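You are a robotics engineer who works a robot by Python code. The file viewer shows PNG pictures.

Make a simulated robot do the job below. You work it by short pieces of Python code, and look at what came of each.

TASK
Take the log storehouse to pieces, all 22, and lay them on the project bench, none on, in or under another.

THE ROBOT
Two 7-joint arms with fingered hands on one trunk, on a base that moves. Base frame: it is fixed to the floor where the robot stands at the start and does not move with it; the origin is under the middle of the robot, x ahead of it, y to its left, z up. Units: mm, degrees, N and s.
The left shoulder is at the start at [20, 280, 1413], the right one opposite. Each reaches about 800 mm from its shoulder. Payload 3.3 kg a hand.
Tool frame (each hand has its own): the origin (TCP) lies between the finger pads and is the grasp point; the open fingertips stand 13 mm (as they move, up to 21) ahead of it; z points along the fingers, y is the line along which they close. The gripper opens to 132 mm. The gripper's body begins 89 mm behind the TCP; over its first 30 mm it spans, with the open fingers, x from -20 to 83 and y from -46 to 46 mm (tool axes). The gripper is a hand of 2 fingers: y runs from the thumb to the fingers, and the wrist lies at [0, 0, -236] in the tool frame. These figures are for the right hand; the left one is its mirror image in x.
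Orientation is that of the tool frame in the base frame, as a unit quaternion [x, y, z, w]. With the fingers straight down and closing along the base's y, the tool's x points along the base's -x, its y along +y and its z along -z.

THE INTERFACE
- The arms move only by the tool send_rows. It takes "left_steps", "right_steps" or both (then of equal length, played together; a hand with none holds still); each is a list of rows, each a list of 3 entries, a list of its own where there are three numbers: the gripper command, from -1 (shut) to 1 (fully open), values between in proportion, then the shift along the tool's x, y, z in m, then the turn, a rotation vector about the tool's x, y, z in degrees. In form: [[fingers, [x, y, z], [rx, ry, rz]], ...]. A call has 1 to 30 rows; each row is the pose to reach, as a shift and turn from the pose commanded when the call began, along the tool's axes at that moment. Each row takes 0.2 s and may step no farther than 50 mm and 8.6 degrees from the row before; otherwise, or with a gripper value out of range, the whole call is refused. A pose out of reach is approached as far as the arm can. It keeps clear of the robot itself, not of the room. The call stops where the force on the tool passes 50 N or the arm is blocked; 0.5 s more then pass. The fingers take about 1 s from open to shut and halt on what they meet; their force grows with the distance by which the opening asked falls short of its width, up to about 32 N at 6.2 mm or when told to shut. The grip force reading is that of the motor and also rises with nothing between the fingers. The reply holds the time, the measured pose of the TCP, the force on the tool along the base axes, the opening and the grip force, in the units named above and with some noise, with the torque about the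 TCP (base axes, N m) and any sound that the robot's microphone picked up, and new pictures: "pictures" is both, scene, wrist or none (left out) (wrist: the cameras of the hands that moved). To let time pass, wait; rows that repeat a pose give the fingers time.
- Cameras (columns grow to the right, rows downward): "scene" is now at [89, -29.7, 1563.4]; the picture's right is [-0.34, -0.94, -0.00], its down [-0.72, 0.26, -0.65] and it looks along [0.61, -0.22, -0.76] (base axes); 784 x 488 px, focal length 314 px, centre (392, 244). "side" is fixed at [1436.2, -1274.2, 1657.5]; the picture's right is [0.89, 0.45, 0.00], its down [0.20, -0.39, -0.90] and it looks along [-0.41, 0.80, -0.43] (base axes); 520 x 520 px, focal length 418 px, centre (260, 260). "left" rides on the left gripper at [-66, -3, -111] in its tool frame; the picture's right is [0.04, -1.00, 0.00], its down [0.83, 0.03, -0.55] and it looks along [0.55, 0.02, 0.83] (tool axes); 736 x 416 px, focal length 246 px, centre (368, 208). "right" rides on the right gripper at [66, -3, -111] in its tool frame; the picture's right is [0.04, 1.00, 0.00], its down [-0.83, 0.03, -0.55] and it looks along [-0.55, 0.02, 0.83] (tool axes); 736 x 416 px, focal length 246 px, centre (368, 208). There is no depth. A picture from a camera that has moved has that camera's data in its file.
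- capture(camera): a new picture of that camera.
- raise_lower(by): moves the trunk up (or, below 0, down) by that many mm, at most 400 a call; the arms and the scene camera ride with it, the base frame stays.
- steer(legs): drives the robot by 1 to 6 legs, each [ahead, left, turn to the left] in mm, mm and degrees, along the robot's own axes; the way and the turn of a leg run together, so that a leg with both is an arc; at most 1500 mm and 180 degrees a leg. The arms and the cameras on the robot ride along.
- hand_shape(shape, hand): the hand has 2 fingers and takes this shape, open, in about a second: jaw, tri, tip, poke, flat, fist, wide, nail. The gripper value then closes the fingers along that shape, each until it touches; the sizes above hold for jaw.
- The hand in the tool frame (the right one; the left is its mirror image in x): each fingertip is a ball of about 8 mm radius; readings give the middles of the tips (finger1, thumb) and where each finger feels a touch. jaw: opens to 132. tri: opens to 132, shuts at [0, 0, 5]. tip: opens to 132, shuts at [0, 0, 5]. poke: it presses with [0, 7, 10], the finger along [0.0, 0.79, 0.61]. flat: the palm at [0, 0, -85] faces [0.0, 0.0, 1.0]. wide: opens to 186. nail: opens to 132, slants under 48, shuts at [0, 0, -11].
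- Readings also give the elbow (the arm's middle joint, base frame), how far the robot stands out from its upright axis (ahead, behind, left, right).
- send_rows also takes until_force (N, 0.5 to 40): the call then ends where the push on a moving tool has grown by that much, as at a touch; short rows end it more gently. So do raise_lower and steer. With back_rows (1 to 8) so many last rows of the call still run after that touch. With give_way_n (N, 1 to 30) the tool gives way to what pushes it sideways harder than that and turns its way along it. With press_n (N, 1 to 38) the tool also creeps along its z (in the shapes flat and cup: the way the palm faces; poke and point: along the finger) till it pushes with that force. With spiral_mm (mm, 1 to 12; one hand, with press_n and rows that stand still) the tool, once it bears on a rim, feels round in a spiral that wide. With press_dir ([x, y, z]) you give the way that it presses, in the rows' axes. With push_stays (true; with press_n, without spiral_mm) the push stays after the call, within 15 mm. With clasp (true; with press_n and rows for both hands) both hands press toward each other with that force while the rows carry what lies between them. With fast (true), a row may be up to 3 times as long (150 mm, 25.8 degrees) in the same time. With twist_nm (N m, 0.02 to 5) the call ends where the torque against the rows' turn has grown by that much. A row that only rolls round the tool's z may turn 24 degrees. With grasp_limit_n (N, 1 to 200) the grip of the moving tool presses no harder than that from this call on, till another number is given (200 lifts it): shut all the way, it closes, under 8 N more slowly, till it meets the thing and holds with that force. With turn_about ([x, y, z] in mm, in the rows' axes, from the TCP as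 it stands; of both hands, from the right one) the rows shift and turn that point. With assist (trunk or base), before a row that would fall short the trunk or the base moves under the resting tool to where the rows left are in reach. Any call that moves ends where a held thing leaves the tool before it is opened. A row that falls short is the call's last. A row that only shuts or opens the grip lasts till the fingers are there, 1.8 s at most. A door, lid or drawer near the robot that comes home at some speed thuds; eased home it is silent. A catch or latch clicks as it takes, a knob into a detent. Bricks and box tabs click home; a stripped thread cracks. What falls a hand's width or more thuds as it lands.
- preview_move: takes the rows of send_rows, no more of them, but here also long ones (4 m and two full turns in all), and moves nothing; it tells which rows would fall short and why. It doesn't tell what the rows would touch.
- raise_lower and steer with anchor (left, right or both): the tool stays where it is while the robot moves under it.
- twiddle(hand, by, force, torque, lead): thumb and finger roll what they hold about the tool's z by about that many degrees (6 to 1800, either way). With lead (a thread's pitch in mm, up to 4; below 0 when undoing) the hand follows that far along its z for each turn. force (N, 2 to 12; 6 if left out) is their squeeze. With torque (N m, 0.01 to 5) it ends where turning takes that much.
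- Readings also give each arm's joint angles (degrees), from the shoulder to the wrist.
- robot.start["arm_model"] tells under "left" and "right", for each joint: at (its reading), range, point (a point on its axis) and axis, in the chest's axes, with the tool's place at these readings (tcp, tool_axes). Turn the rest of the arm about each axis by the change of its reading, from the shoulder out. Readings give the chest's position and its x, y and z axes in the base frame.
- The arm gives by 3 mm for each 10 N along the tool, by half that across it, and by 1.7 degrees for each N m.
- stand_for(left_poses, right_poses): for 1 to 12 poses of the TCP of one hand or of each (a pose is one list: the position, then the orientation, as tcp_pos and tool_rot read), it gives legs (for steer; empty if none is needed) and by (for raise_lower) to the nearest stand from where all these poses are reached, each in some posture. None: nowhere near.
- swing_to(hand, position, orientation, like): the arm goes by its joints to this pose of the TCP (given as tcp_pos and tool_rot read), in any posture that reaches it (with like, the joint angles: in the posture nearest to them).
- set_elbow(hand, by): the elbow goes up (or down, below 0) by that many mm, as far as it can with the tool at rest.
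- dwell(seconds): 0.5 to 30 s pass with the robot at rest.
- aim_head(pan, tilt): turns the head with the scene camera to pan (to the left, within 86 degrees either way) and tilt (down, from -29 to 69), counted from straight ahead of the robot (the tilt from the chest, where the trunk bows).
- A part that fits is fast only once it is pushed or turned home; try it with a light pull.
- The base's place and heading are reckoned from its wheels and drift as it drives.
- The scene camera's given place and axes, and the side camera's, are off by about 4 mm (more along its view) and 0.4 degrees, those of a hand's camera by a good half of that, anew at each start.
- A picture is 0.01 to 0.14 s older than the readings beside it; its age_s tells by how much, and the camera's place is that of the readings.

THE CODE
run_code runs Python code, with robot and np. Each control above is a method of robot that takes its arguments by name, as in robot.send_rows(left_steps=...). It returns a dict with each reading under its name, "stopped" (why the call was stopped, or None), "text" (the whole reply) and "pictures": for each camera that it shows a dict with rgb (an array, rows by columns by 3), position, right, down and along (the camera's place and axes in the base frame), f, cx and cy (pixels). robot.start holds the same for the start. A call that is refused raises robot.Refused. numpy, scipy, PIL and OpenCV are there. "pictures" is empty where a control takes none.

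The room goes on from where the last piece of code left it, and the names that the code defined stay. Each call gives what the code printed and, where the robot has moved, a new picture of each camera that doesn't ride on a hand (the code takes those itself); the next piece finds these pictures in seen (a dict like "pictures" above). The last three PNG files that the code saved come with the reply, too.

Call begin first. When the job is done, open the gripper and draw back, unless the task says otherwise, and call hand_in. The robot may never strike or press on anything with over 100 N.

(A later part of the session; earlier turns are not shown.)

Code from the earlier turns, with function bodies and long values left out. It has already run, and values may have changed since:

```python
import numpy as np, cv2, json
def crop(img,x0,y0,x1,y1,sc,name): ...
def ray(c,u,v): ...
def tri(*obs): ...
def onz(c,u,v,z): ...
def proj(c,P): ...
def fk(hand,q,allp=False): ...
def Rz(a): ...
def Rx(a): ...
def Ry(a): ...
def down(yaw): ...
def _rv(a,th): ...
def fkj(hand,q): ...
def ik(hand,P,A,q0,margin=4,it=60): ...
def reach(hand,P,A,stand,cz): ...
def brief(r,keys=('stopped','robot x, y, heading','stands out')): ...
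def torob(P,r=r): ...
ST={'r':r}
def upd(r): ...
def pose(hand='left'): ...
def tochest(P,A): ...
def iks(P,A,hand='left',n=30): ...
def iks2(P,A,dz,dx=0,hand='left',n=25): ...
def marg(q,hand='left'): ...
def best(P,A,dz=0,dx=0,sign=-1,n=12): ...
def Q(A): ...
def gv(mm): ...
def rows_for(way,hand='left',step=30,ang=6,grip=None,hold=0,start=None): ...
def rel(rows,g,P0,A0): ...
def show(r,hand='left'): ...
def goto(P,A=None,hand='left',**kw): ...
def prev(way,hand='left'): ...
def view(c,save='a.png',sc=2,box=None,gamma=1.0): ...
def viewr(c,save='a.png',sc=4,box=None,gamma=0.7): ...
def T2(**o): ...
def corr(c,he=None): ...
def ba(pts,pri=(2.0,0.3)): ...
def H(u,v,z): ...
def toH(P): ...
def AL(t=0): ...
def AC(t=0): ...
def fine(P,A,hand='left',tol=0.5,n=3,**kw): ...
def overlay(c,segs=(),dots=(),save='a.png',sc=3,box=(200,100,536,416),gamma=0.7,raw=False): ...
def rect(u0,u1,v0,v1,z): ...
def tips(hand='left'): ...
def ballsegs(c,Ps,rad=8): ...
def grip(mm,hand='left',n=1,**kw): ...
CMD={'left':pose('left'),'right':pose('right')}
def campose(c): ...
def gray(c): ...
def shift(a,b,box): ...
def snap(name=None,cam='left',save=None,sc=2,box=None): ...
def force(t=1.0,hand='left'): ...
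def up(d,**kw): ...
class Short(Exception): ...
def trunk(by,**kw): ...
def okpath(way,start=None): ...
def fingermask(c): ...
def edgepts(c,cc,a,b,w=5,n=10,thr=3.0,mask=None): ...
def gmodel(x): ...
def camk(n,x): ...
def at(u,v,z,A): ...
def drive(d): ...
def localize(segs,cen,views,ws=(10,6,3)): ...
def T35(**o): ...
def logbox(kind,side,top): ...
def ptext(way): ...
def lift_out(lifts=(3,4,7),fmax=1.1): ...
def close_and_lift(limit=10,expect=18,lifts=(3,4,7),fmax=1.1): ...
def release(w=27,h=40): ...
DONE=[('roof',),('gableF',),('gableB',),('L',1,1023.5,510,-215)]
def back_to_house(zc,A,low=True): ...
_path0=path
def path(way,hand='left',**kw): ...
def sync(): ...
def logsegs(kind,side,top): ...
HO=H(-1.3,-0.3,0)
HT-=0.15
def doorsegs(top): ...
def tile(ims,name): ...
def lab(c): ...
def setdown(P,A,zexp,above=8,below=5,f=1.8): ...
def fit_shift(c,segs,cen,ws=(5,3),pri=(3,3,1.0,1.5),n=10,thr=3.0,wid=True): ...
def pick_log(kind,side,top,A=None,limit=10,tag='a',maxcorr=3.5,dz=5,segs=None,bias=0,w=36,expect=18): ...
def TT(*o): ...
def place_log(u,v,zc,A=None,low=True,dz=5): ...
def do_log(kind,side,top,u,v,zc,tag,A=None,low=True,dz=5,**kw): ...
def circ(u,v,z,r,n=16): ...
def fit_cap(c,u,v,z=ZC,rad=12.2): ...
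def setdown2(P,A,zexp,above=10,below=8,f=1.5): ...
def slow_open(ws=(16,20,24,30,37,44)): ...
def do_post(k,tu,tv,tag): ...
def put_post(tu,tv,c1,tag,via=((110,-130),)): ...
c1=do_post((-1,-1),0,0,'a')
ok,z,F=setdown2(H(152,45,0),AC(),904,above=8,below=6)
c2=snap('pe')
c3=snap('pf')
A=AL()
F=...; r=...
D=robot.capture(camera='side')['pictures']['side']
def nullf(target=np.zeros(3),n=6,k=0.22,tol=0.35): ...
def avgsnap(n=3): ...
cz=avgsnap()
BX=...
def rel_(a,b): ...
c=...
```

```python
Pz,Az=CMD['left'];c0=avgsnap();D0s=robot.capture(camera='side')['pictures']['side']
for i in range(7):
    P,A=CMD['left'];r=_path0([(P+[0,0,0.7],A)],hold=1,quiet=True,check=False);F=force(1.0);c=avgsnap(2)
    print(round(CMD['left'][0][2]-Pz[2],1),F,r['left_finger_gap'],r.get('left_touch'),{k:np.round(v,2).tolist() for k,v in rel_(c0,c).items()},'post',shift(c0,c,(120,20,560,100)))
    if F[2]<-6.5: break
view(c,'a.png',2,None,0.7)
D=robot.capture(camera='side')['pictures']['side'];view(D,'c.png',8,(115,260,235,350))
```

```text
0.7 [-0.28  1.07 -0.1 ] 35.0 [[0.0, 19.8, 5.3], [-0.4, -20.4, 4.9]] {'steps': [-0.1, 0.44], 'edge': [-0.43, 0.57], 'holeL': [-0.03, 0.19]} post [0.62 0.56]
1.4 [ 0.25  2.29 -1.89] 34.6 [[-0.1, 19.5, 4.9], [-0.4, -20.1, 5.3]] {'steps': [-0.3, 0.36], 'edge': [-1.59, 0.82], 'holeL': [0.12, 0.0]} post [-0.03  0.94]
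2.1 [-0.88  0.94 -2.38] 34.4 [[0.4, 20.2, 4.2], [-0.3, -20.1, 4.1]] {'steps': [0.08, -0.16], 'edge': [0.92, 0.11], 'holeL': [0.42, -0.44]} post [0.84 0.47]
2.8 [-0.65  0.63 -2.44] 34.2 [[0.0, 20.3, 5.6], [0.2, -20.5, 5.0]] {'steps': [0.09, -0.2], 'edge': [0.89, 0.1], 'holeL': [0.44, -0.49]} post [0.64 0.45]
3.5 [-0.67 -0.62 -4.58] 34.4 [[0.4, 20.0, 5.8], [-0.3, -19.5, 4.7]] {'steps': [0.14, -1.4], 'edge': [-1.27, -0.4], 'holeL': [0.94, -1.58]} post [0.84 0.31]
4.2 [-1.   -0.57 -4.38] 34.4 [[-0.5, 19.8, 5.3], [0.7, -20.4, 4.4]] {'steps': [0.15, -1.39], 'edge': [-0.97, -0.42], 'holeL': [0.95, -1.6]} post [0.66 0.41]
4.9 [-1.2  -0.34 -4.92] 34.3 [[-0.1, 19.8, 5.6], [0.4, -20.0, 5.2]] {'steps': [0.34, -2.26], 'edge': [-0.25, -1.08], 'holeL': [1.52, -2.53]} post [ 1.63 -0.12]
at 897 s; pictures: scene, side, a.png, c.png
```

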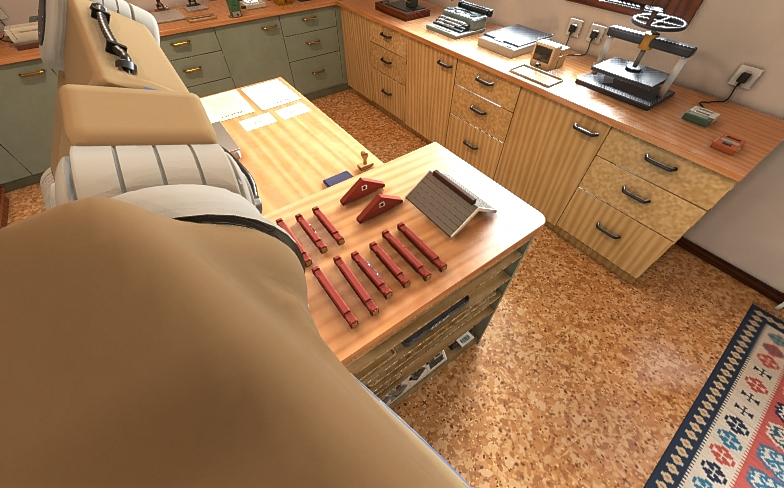

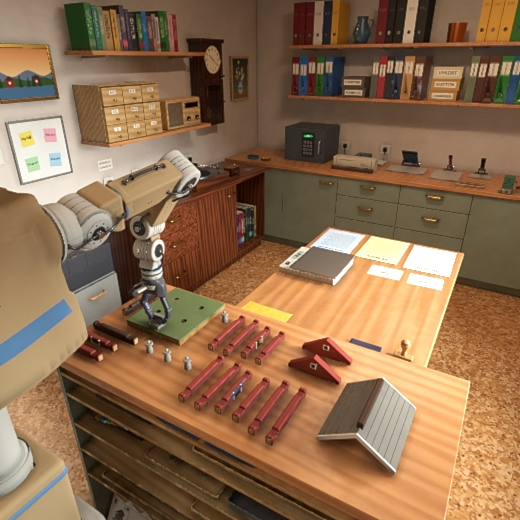

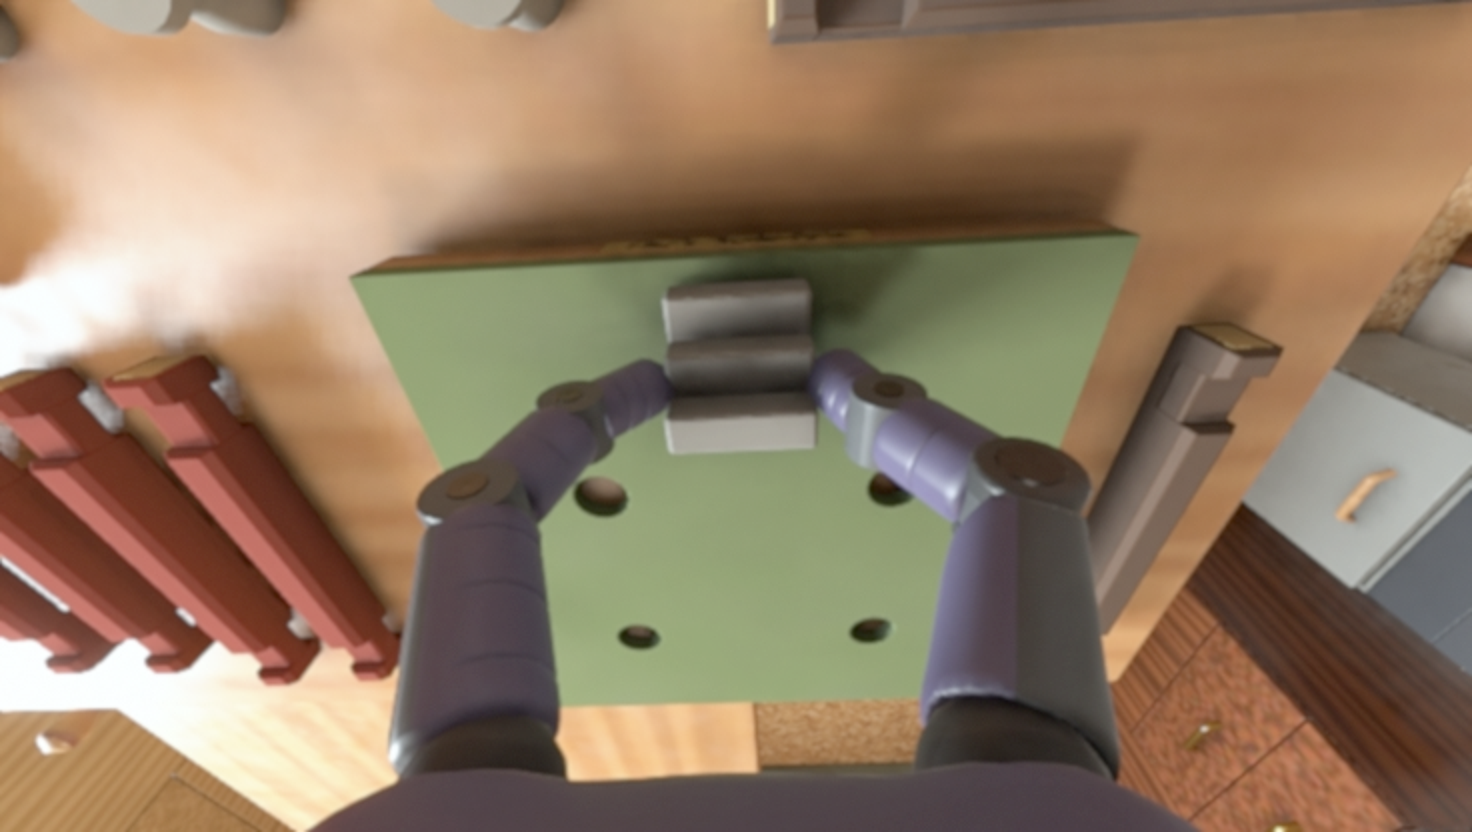

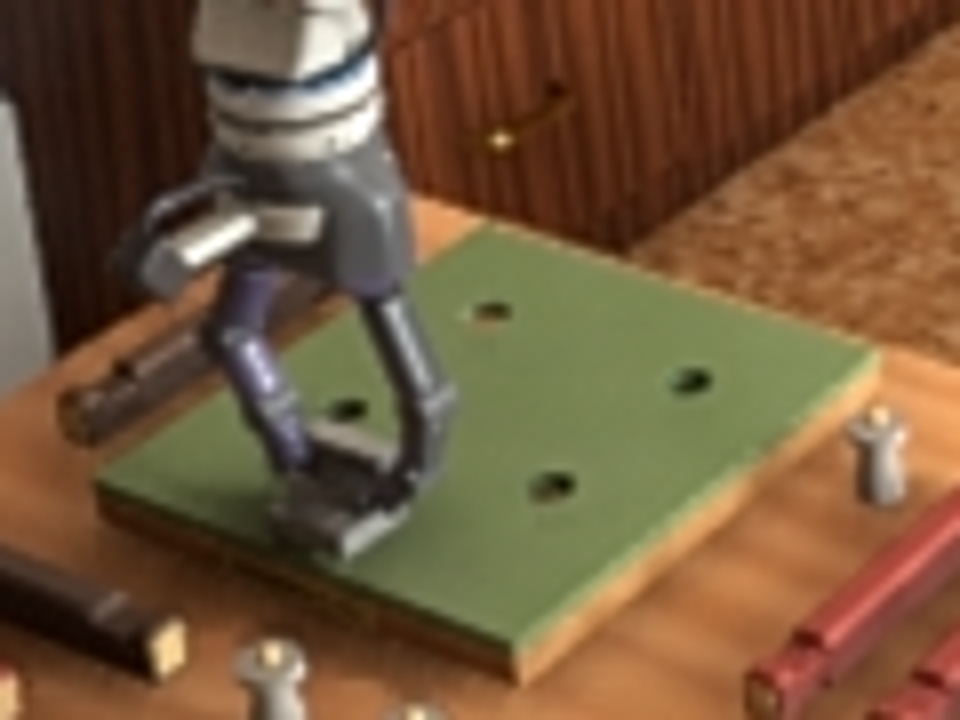

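```python
nullf(n=5,k=0.35)
r=grip(52)
r=goto(at(-0.6,-104,924.5,AL()),AL(),step=2,hold=2,until_force=2.5,quiet=True)
r=grip(0,grasp_limit_n=22);print(r['left_finger_gap'],r['left_grip_force'],r.get('left_touch'))
nullf(n=4)
Pz,Az=CMD['left'];c0=avgsnap()
BX.update(sill=(560,165,640,260),logs=(20,175,190,330),holeB=(305,308,335,330))
def rel2(a,b):
    o={}
    for k in('steps','holeL','holeB','sill','logs'):
        try:o[k]=np.round(shift(a,b,BX[k]).astype(float),2).tolist()
        except Exception as e:o[k]=None
    return o
for i in range(12):
    P,A=CMD['left'];r=_path0([(P+[0,0,0.8],A)],hold=1,quiet=True,check=False);F=force(0.8);c=avgsnap(1)
    print(round(CMD['left'][0][2]-Pz[2],1),F,r['left_finger_gap'],rel2(c0,c))
    if F[2]<-11.5: break
view(c,'a.png',2,None,0.7)
D=robot.capture(camera='side')['pictures']['side'];view(D,'c.png',8,(115,260,235,350))
```

```text
target [0. 0. 0.] F [-0.66 -0.51  0.18] T [-0.02, -0.03, -0.01] at [-1.4000e-01 -1.0402e+02  9.2827e+02]
36.0 22.1 [[-0.7, 20.4, 5.2], [-0.2, -19.8, 4.1]]
target [0. 0. 0.] F [ 2.25 -1.69  0.11] T [0.0, -0.02, -0.01] at [ 3.7000e-01 -1.0406e+02  9.2446e+02]
0.8 [-0.99 -0.65 -0.3 ] 36.2 {'steps': [0.49, -0.22], 'holeL': [0.57, -0.3], 'holeB': [0.42, -0.43], 'sill': [-0.19, -0.5], 'logs': [0.75, -0.37]}
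1.6 [-0.77 -0.09 -0.79] 36.2 {'steps': [0.39, -0.06], 'holeL': [0.73, -0.62], 'holeB': [0.96, -1.43], 'sill': [-0.55, -1.44], 'logs': [2.41, -1.91]}
2.4 [-1.03 -0.04 -5.05] 36.2 {'steps': [0.44, 0.05], 'holeL': [0.99, -0.99], 'holeB': [1.22, -2.31], 'sill': [-1.37, -2.47], 'logs': [3.61, -3.02]}
3.2 [-1.22  0.45 -5.22] 36.2 {'steps': [0.46, 0.05], 'holeL': [1.0, -0.98], 'holeB': [1.25, -2.28], 'sill': [-1.26, -2.41], 'logs': [3.65, -3.07]}
4.0 [-0.65  0.27 -4.7 ] 36.2 {'steps': [0.44, 0.08], 'holeL': [1.2, -1.3], 'holeB': [1.59, -3.15], 'sill': [-1.9, -3.34], 'logs': [4.86, -4.28]}
4.8 [ 0.16 -1.13 -4.85] 36.2 {'steps': [0.23, 0.01], 'holeL': [1.15, -1.85], 'holeB': [1.47, -4.07], 'sill': [-3.01, -4.58], 'logs': [5.88, -5.67]}
5.6 [ 0.44 -1.4  -4.69] 36.2 {'steps': [0.23, 0.01], 'holeL': [1.11, -1.87], 'holeB': [1.44, -4.08], 'sill': [-3.11, -4.69], 'logs': [5.76, -5.67]}
6.4 [ 0.49  2.04 -5.09] 36.2 {'steps': [0.27, 0.45], 'holeL': [1.31, -2.28], 'holeB': [1.64, -5.3], 'sill': [-4.84, -5.78], 'logs': [7.35, -6.87]}
7.2 [-0.36  1.7  -5.47] 36.1 {'steps': [0.19, 0.29], 'holeL': [1.43, -2.78], 'holeB': None, 'sill': [-5.9, -5.86], 'logs': [8.69, -7.58]}
8.0 [-0.54  0.41 -5.11] 35.7 {'steps': [0.33, 0.23], 'holeL': [1.67, -3.15], 'holeB': None, 'sill': [-6.44, -6.65], 'logs': [9.87, -8.69]}
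8.8 [-0.59  0.09 -5.15] 35.7 {'steps': [0.34, 0.23], 'holeL': [1.69, -3.18], 'holeB': None, 'sill': [-6.42, -6.7], 'logs': [9.95, -8.74]}
9.6 [ 0.18  1.68 -5.76] 35.4 {'steps': [0.15, 0.44], 'holeL': [1.75, -3.46], 'holeB': None, 'sill': [-7.34, -7.23], 'logs': [11.03, -9.55]}
at 935 s; pictures: scene, side, a.png, c.png
```

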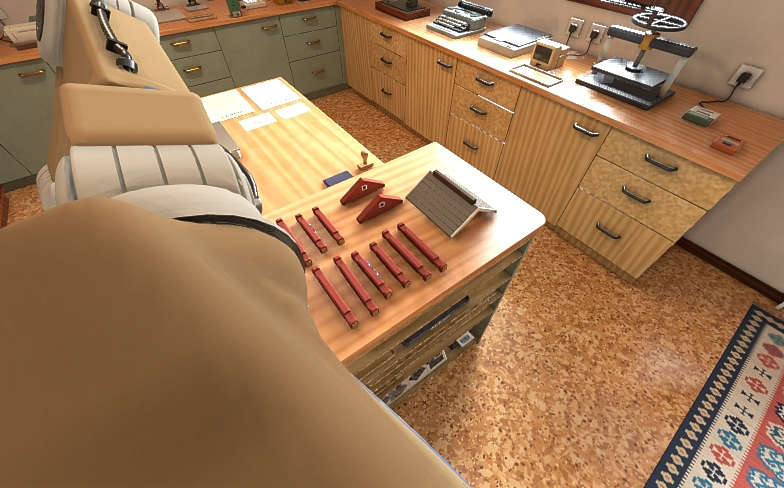

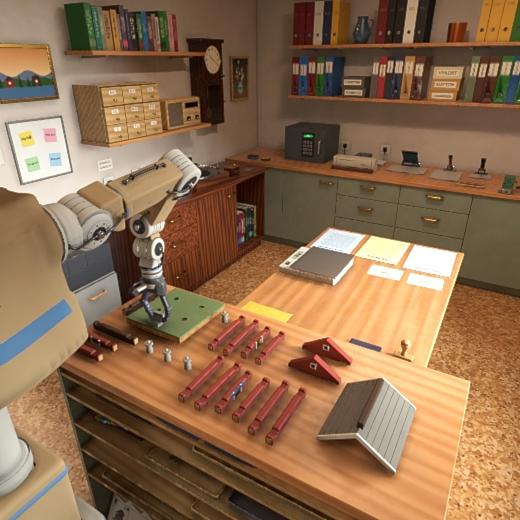

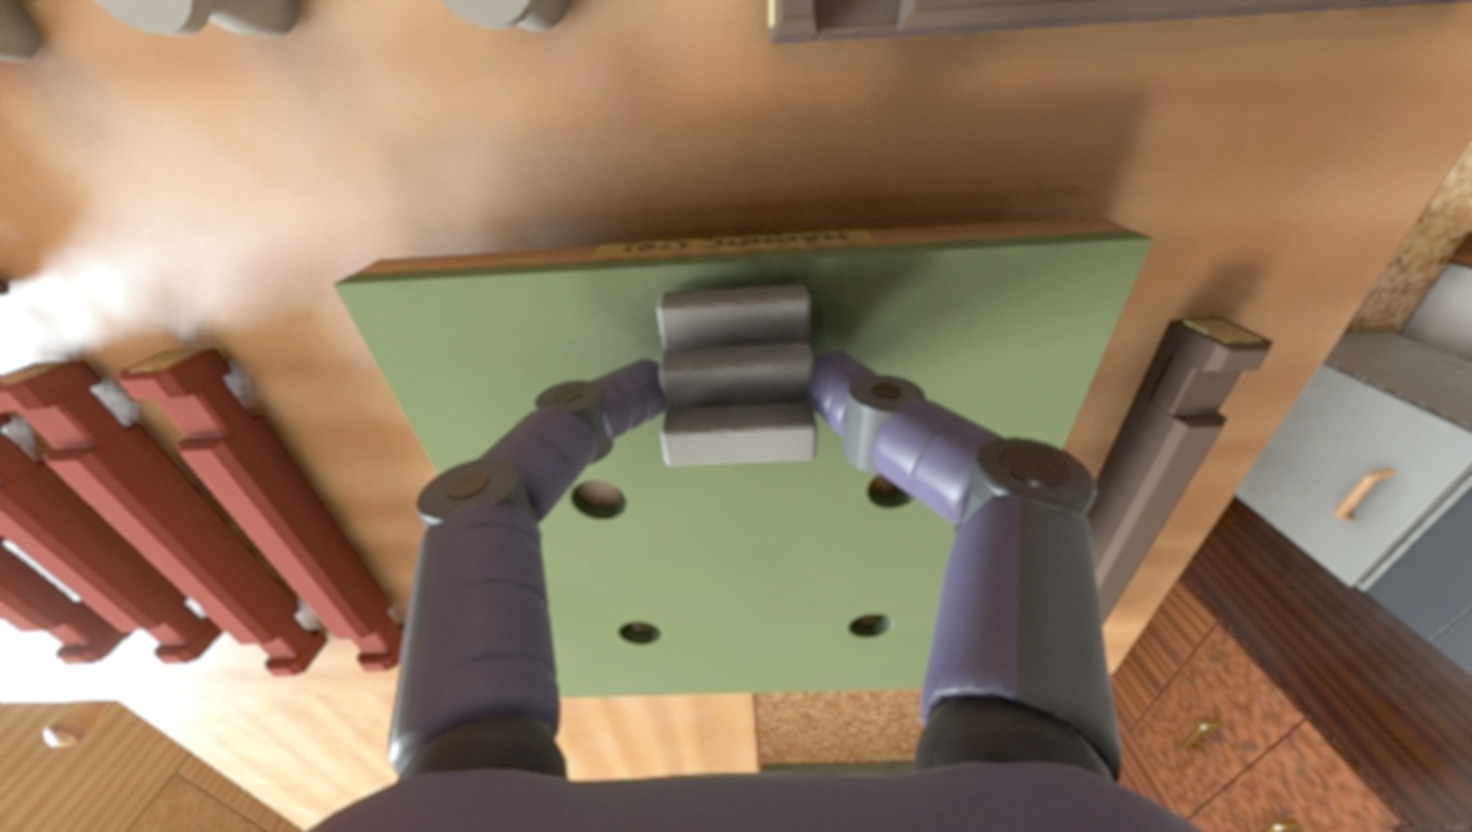

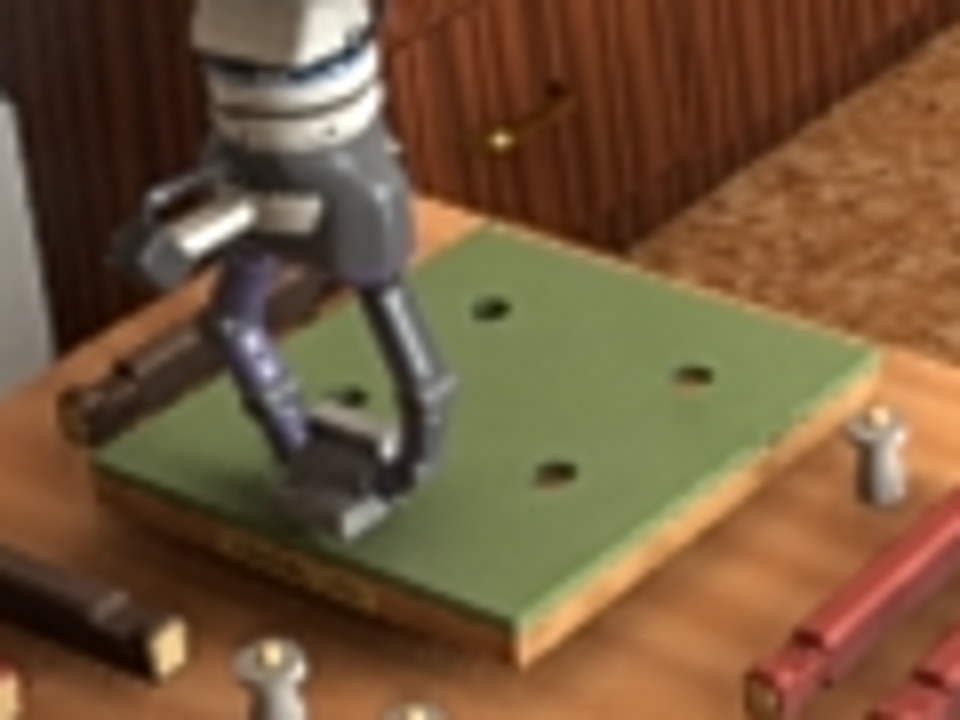

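```python
P,A=CMD['left'];r=_path0([(P+[0,0,-6.5],A)],step=0.7,hold=2,quiet=True,check=False);print(force(0.8))
for i in range(10):
    P,A=CMD['left'];r=_path0([(P+[0,0,-0.5],A)],hold=1,quiet=True,check=False);F=force(0.8);print(round(CMD['left'][0][2]-Pz[2],1),F)
    if F[2]>-0.6: break
assert F[2]>-0.6
slow_open((40,44,50,58))
up(25,step=4,quiet=True,check=False);up(40,step=12,hold=1);DONE.append(('plate',))
c=snap('end0',save='a.png')
```

```text
[-0.99 -1.36 -4.54]
2.6 [-0.93 -1.03 -4.67]
2.1 [-0.62 -1.27 -4.65]
1.6 [-0.3  -2.46 -4.45]
1.1 [-0.2  -2.35 -4.57]
0.6 [-1.1  -1.59 -4.47]
0.1 [-0.19 -3.09 -4.17]
-0.4 [-0.28 -2.57 -4.48]
-0.9 [-0.87 -2.99 -2.76]
-1.4 [-0.11 -3.05 -0.2 ]
open 57.5 None None
P [ 659.5 -425.5  988.7] z [-0.006 -0.003 -1.   ] y [ 0.998 -0.069 -0.006] F [-0.4, -0.4, 0.0] gap 57.5 gf 0.0 q [-21, 112, -113, 119, 42, 0, 79]
at 955 s; pictures: scene, side, a.png
```

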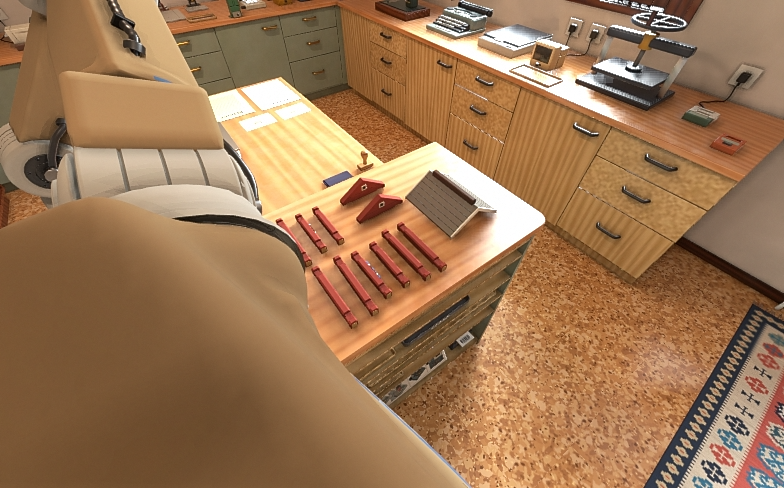

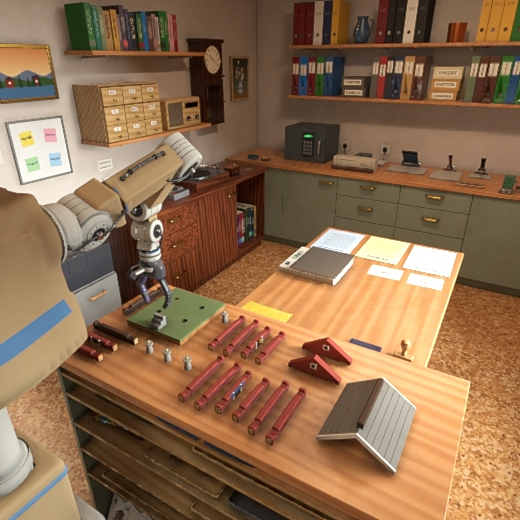

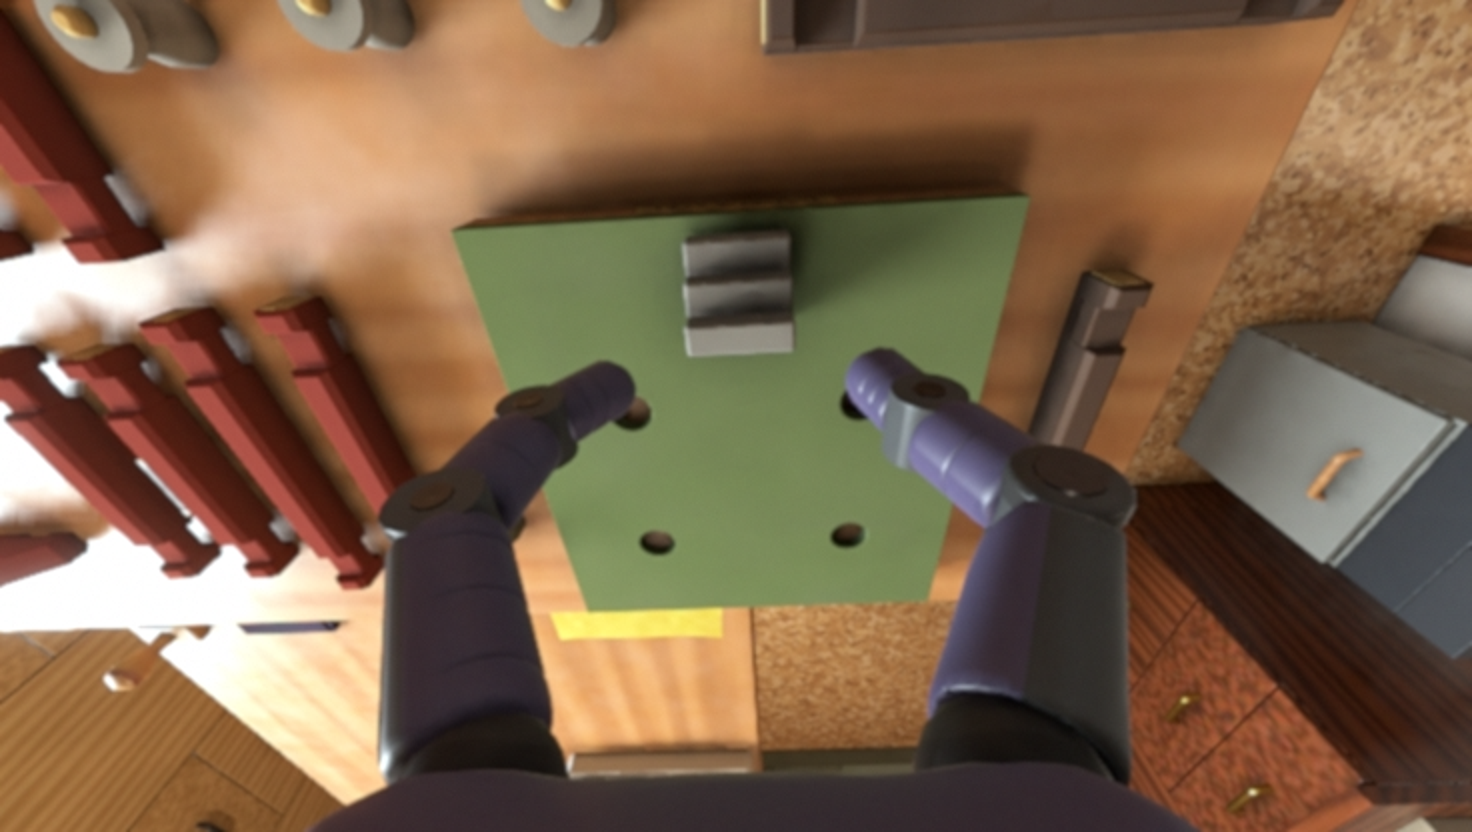

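```python
goto(H(0,-60,1060),AL(),grip=1.0,quiet=True)
r=trunk(90)
ov=[]
for P,A in [(H(0,-80,1170),AL()),(H(300,-110,1180),AL()),(H(430,-120,1180),AL())]:
    try:
        goto(P,A,hold=2,quiet=True);ov.append(snap())
    except Short as e: print('short',str(e)[:120])
# top-down mosaic on the bench plane
uu,vv=np.meshgrid(np.arange(-260,900,0.8),np.arange(180,-400,-0.8))
Pw=HO+np.stack([uu,vv,np.full_like(uu,890)],-1)@Rz(HT).T
for i,c in enumerate(ov): view(c,'abc'[i]+'.png',2,None,0.8)
```

```text
P [ 661.7 -381.9 1149.5] z [-0.006 -0.003 -1.   ] y [ 0.998 -0.068 -0.006] F [0.0, -0.1, 0.2] gap 131.9 gf 0.0 q [0, 130, -121, 115, 25, 18, 78] 
[710.5, -989.2, 1450.1] [[0.9967, -0.0811, -0.0017], [0.0811, 0.9967, -0.001], [0.0017, 0.0008, 1.0]]
!!! off by 5.6
P [1083.6 -475.3 1183.4] z [ 0.008 -0.    -1.   ] y [ 0.997 -0.073  0.008] F [-0.7, -0.6, 0.0] gap 131.9 gf 0.1 q [-32, 135, -9, 98, -36, 30, 124]
at 964 s; pictures: scene, side, a.png, b.png, c.png
```

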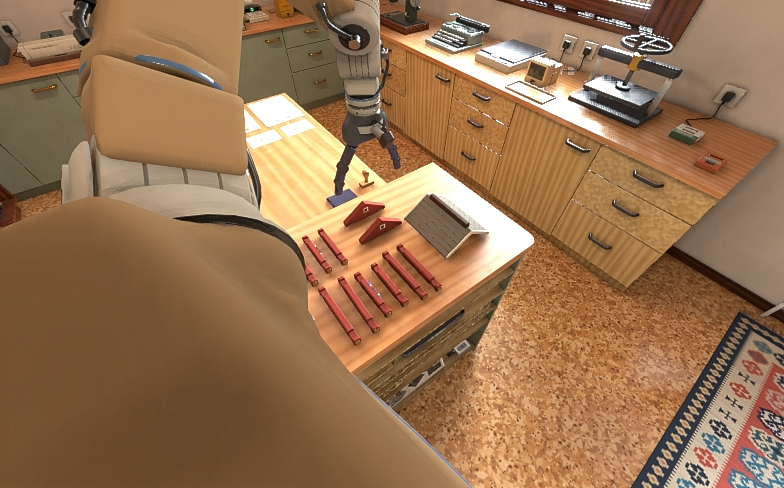

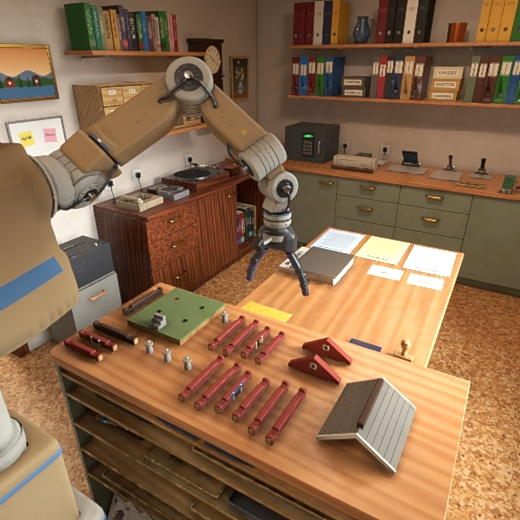

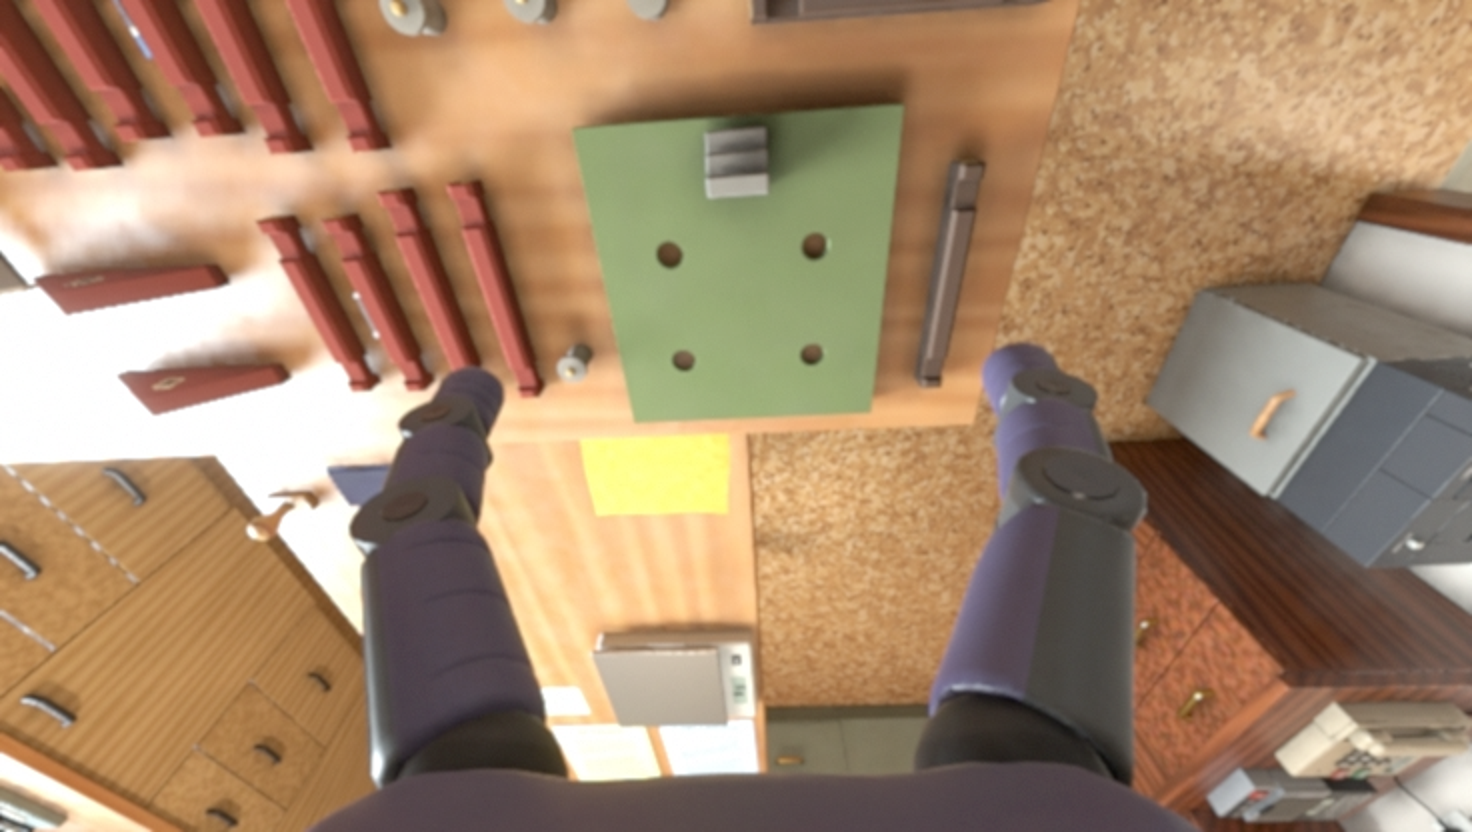

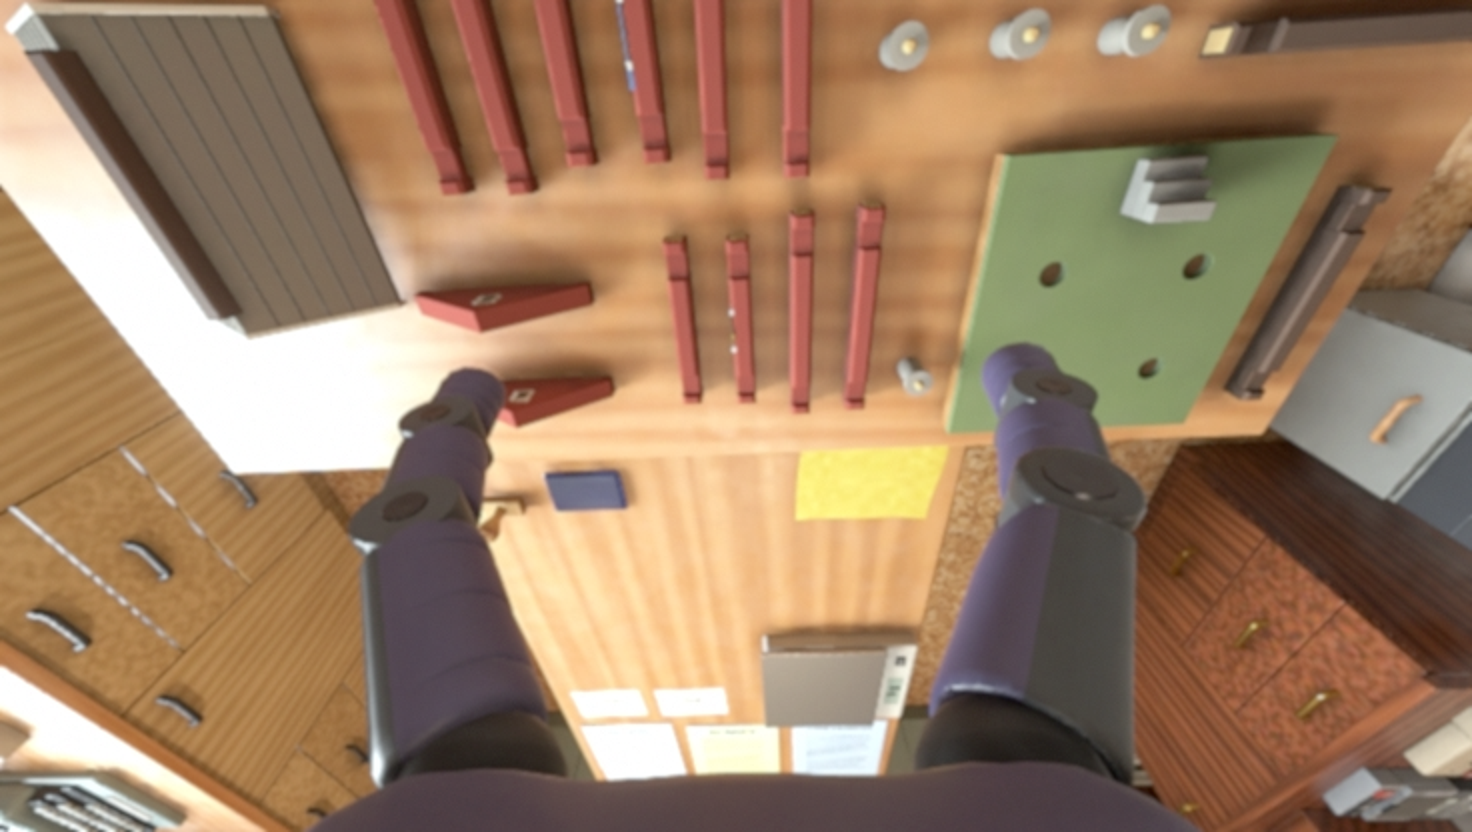

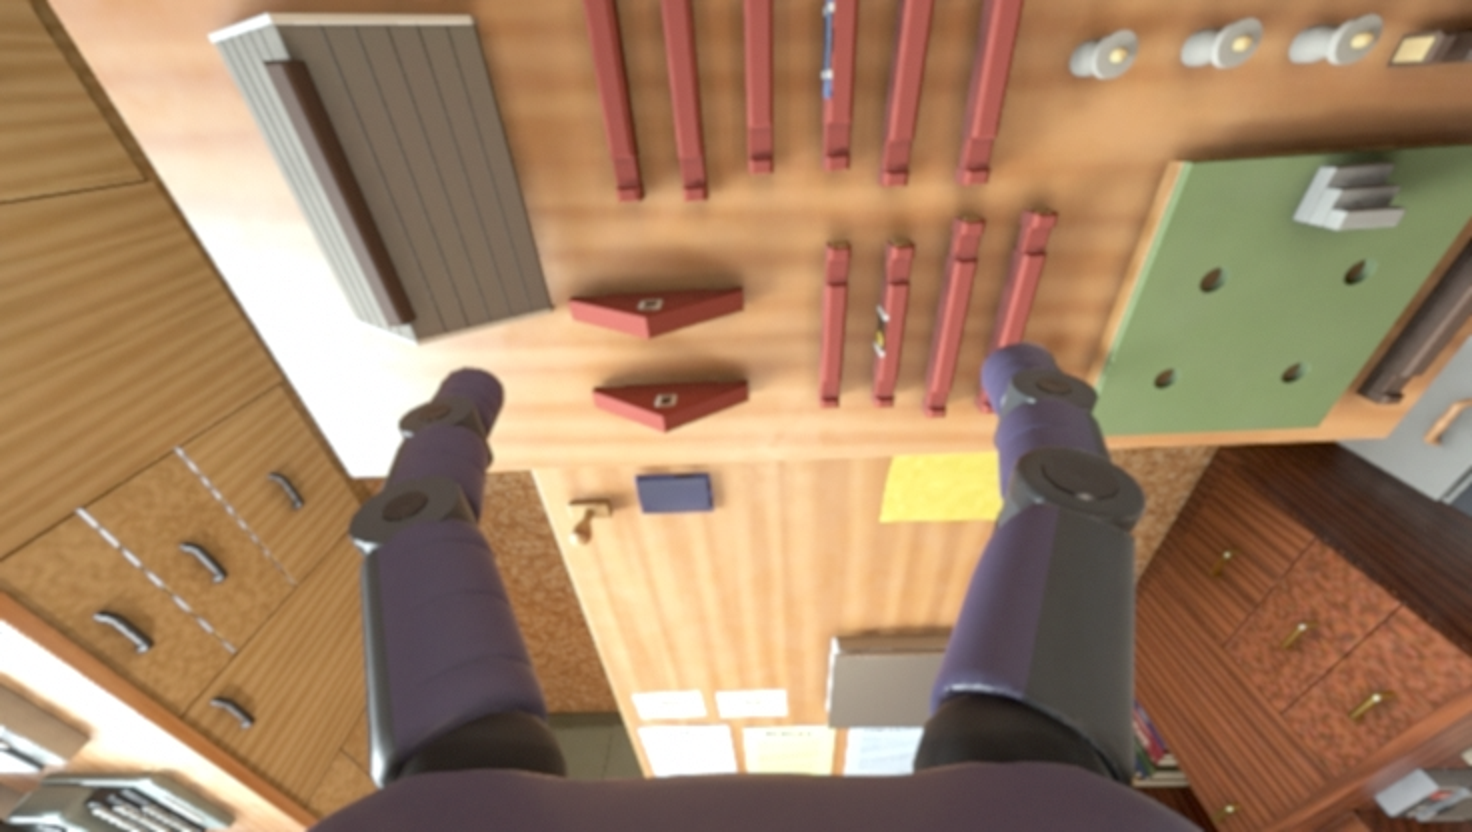

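```python
r=upd(robot.steer(legs=[[-60,-230,0]]));brief(r);show(r)
r=upd(robot.dwell(seconds=3));print([l for l in r['text'].split('\n') if 'touch' in l or 'sound' in l])
D=robot.capture(camera='side')['pictures']['side'];view(D,'a.png',3.4,(40,265,480,490))
c=robot.capture(camera='left')['pictures']['left'];view(c,'b.png',2,None,0.8)
```

```text
{'stopped': None, 'robot x, y, heading': [629.9, -1209.2, -4.6], 'stands out': [468.0, 286.0, 591.0, 505.0]}
P [1007.8 -694.5 1183.3] z [ 0.008 -0.    -1.   ] y [ 0.997 -0.072  0.008] F [0.7, 0.8, 0.6] gap 131.9 gf 0.0 q [-32, 135, -9, 98, -36, 30, 124] 
[]
at 969 s; pictures: scene, side, a.png, b.png
```

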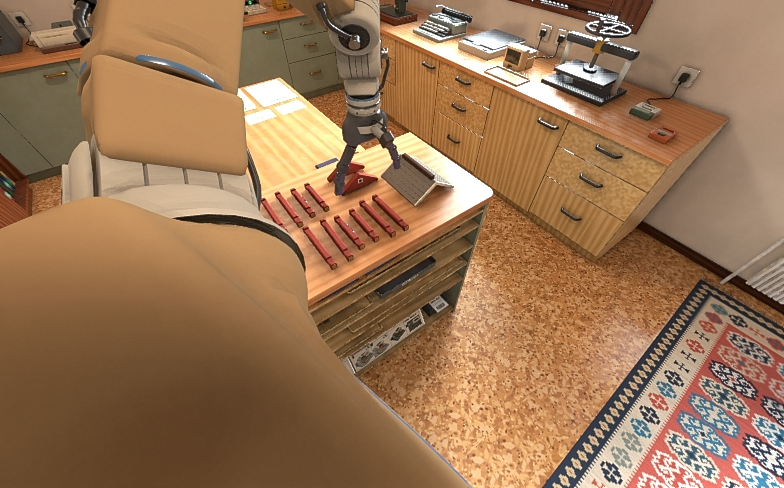

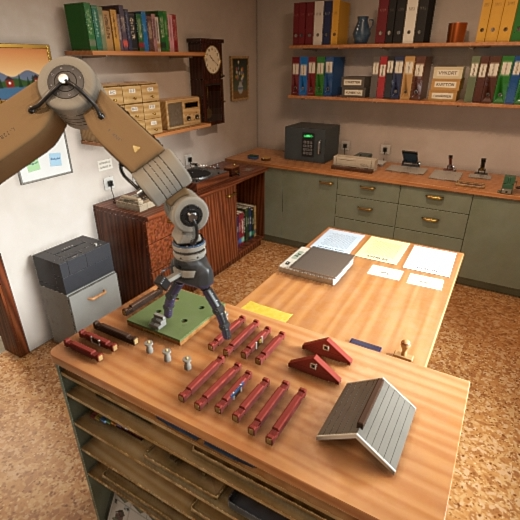

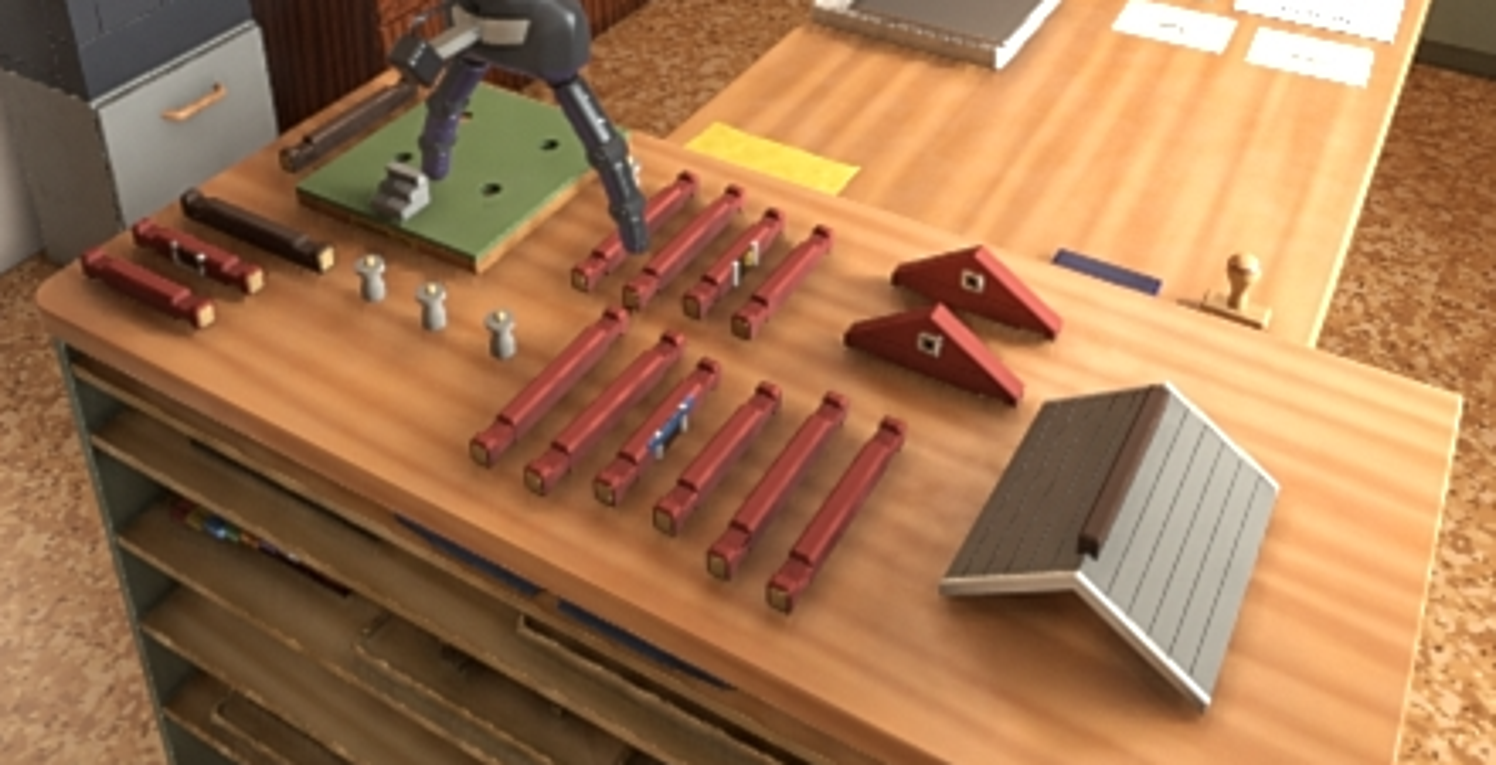

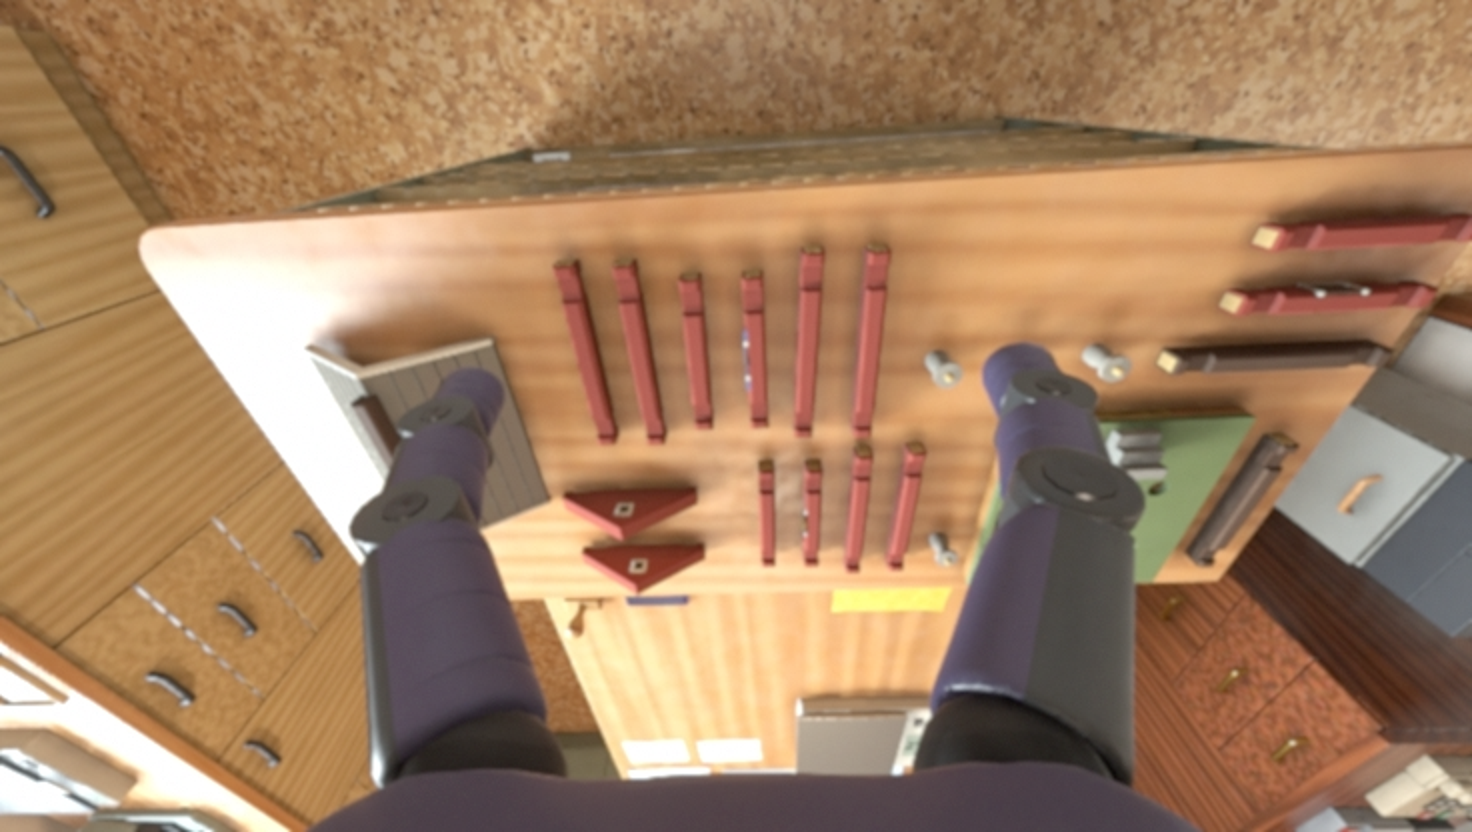

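Request:
hand_in()

```text
Handed in.
```

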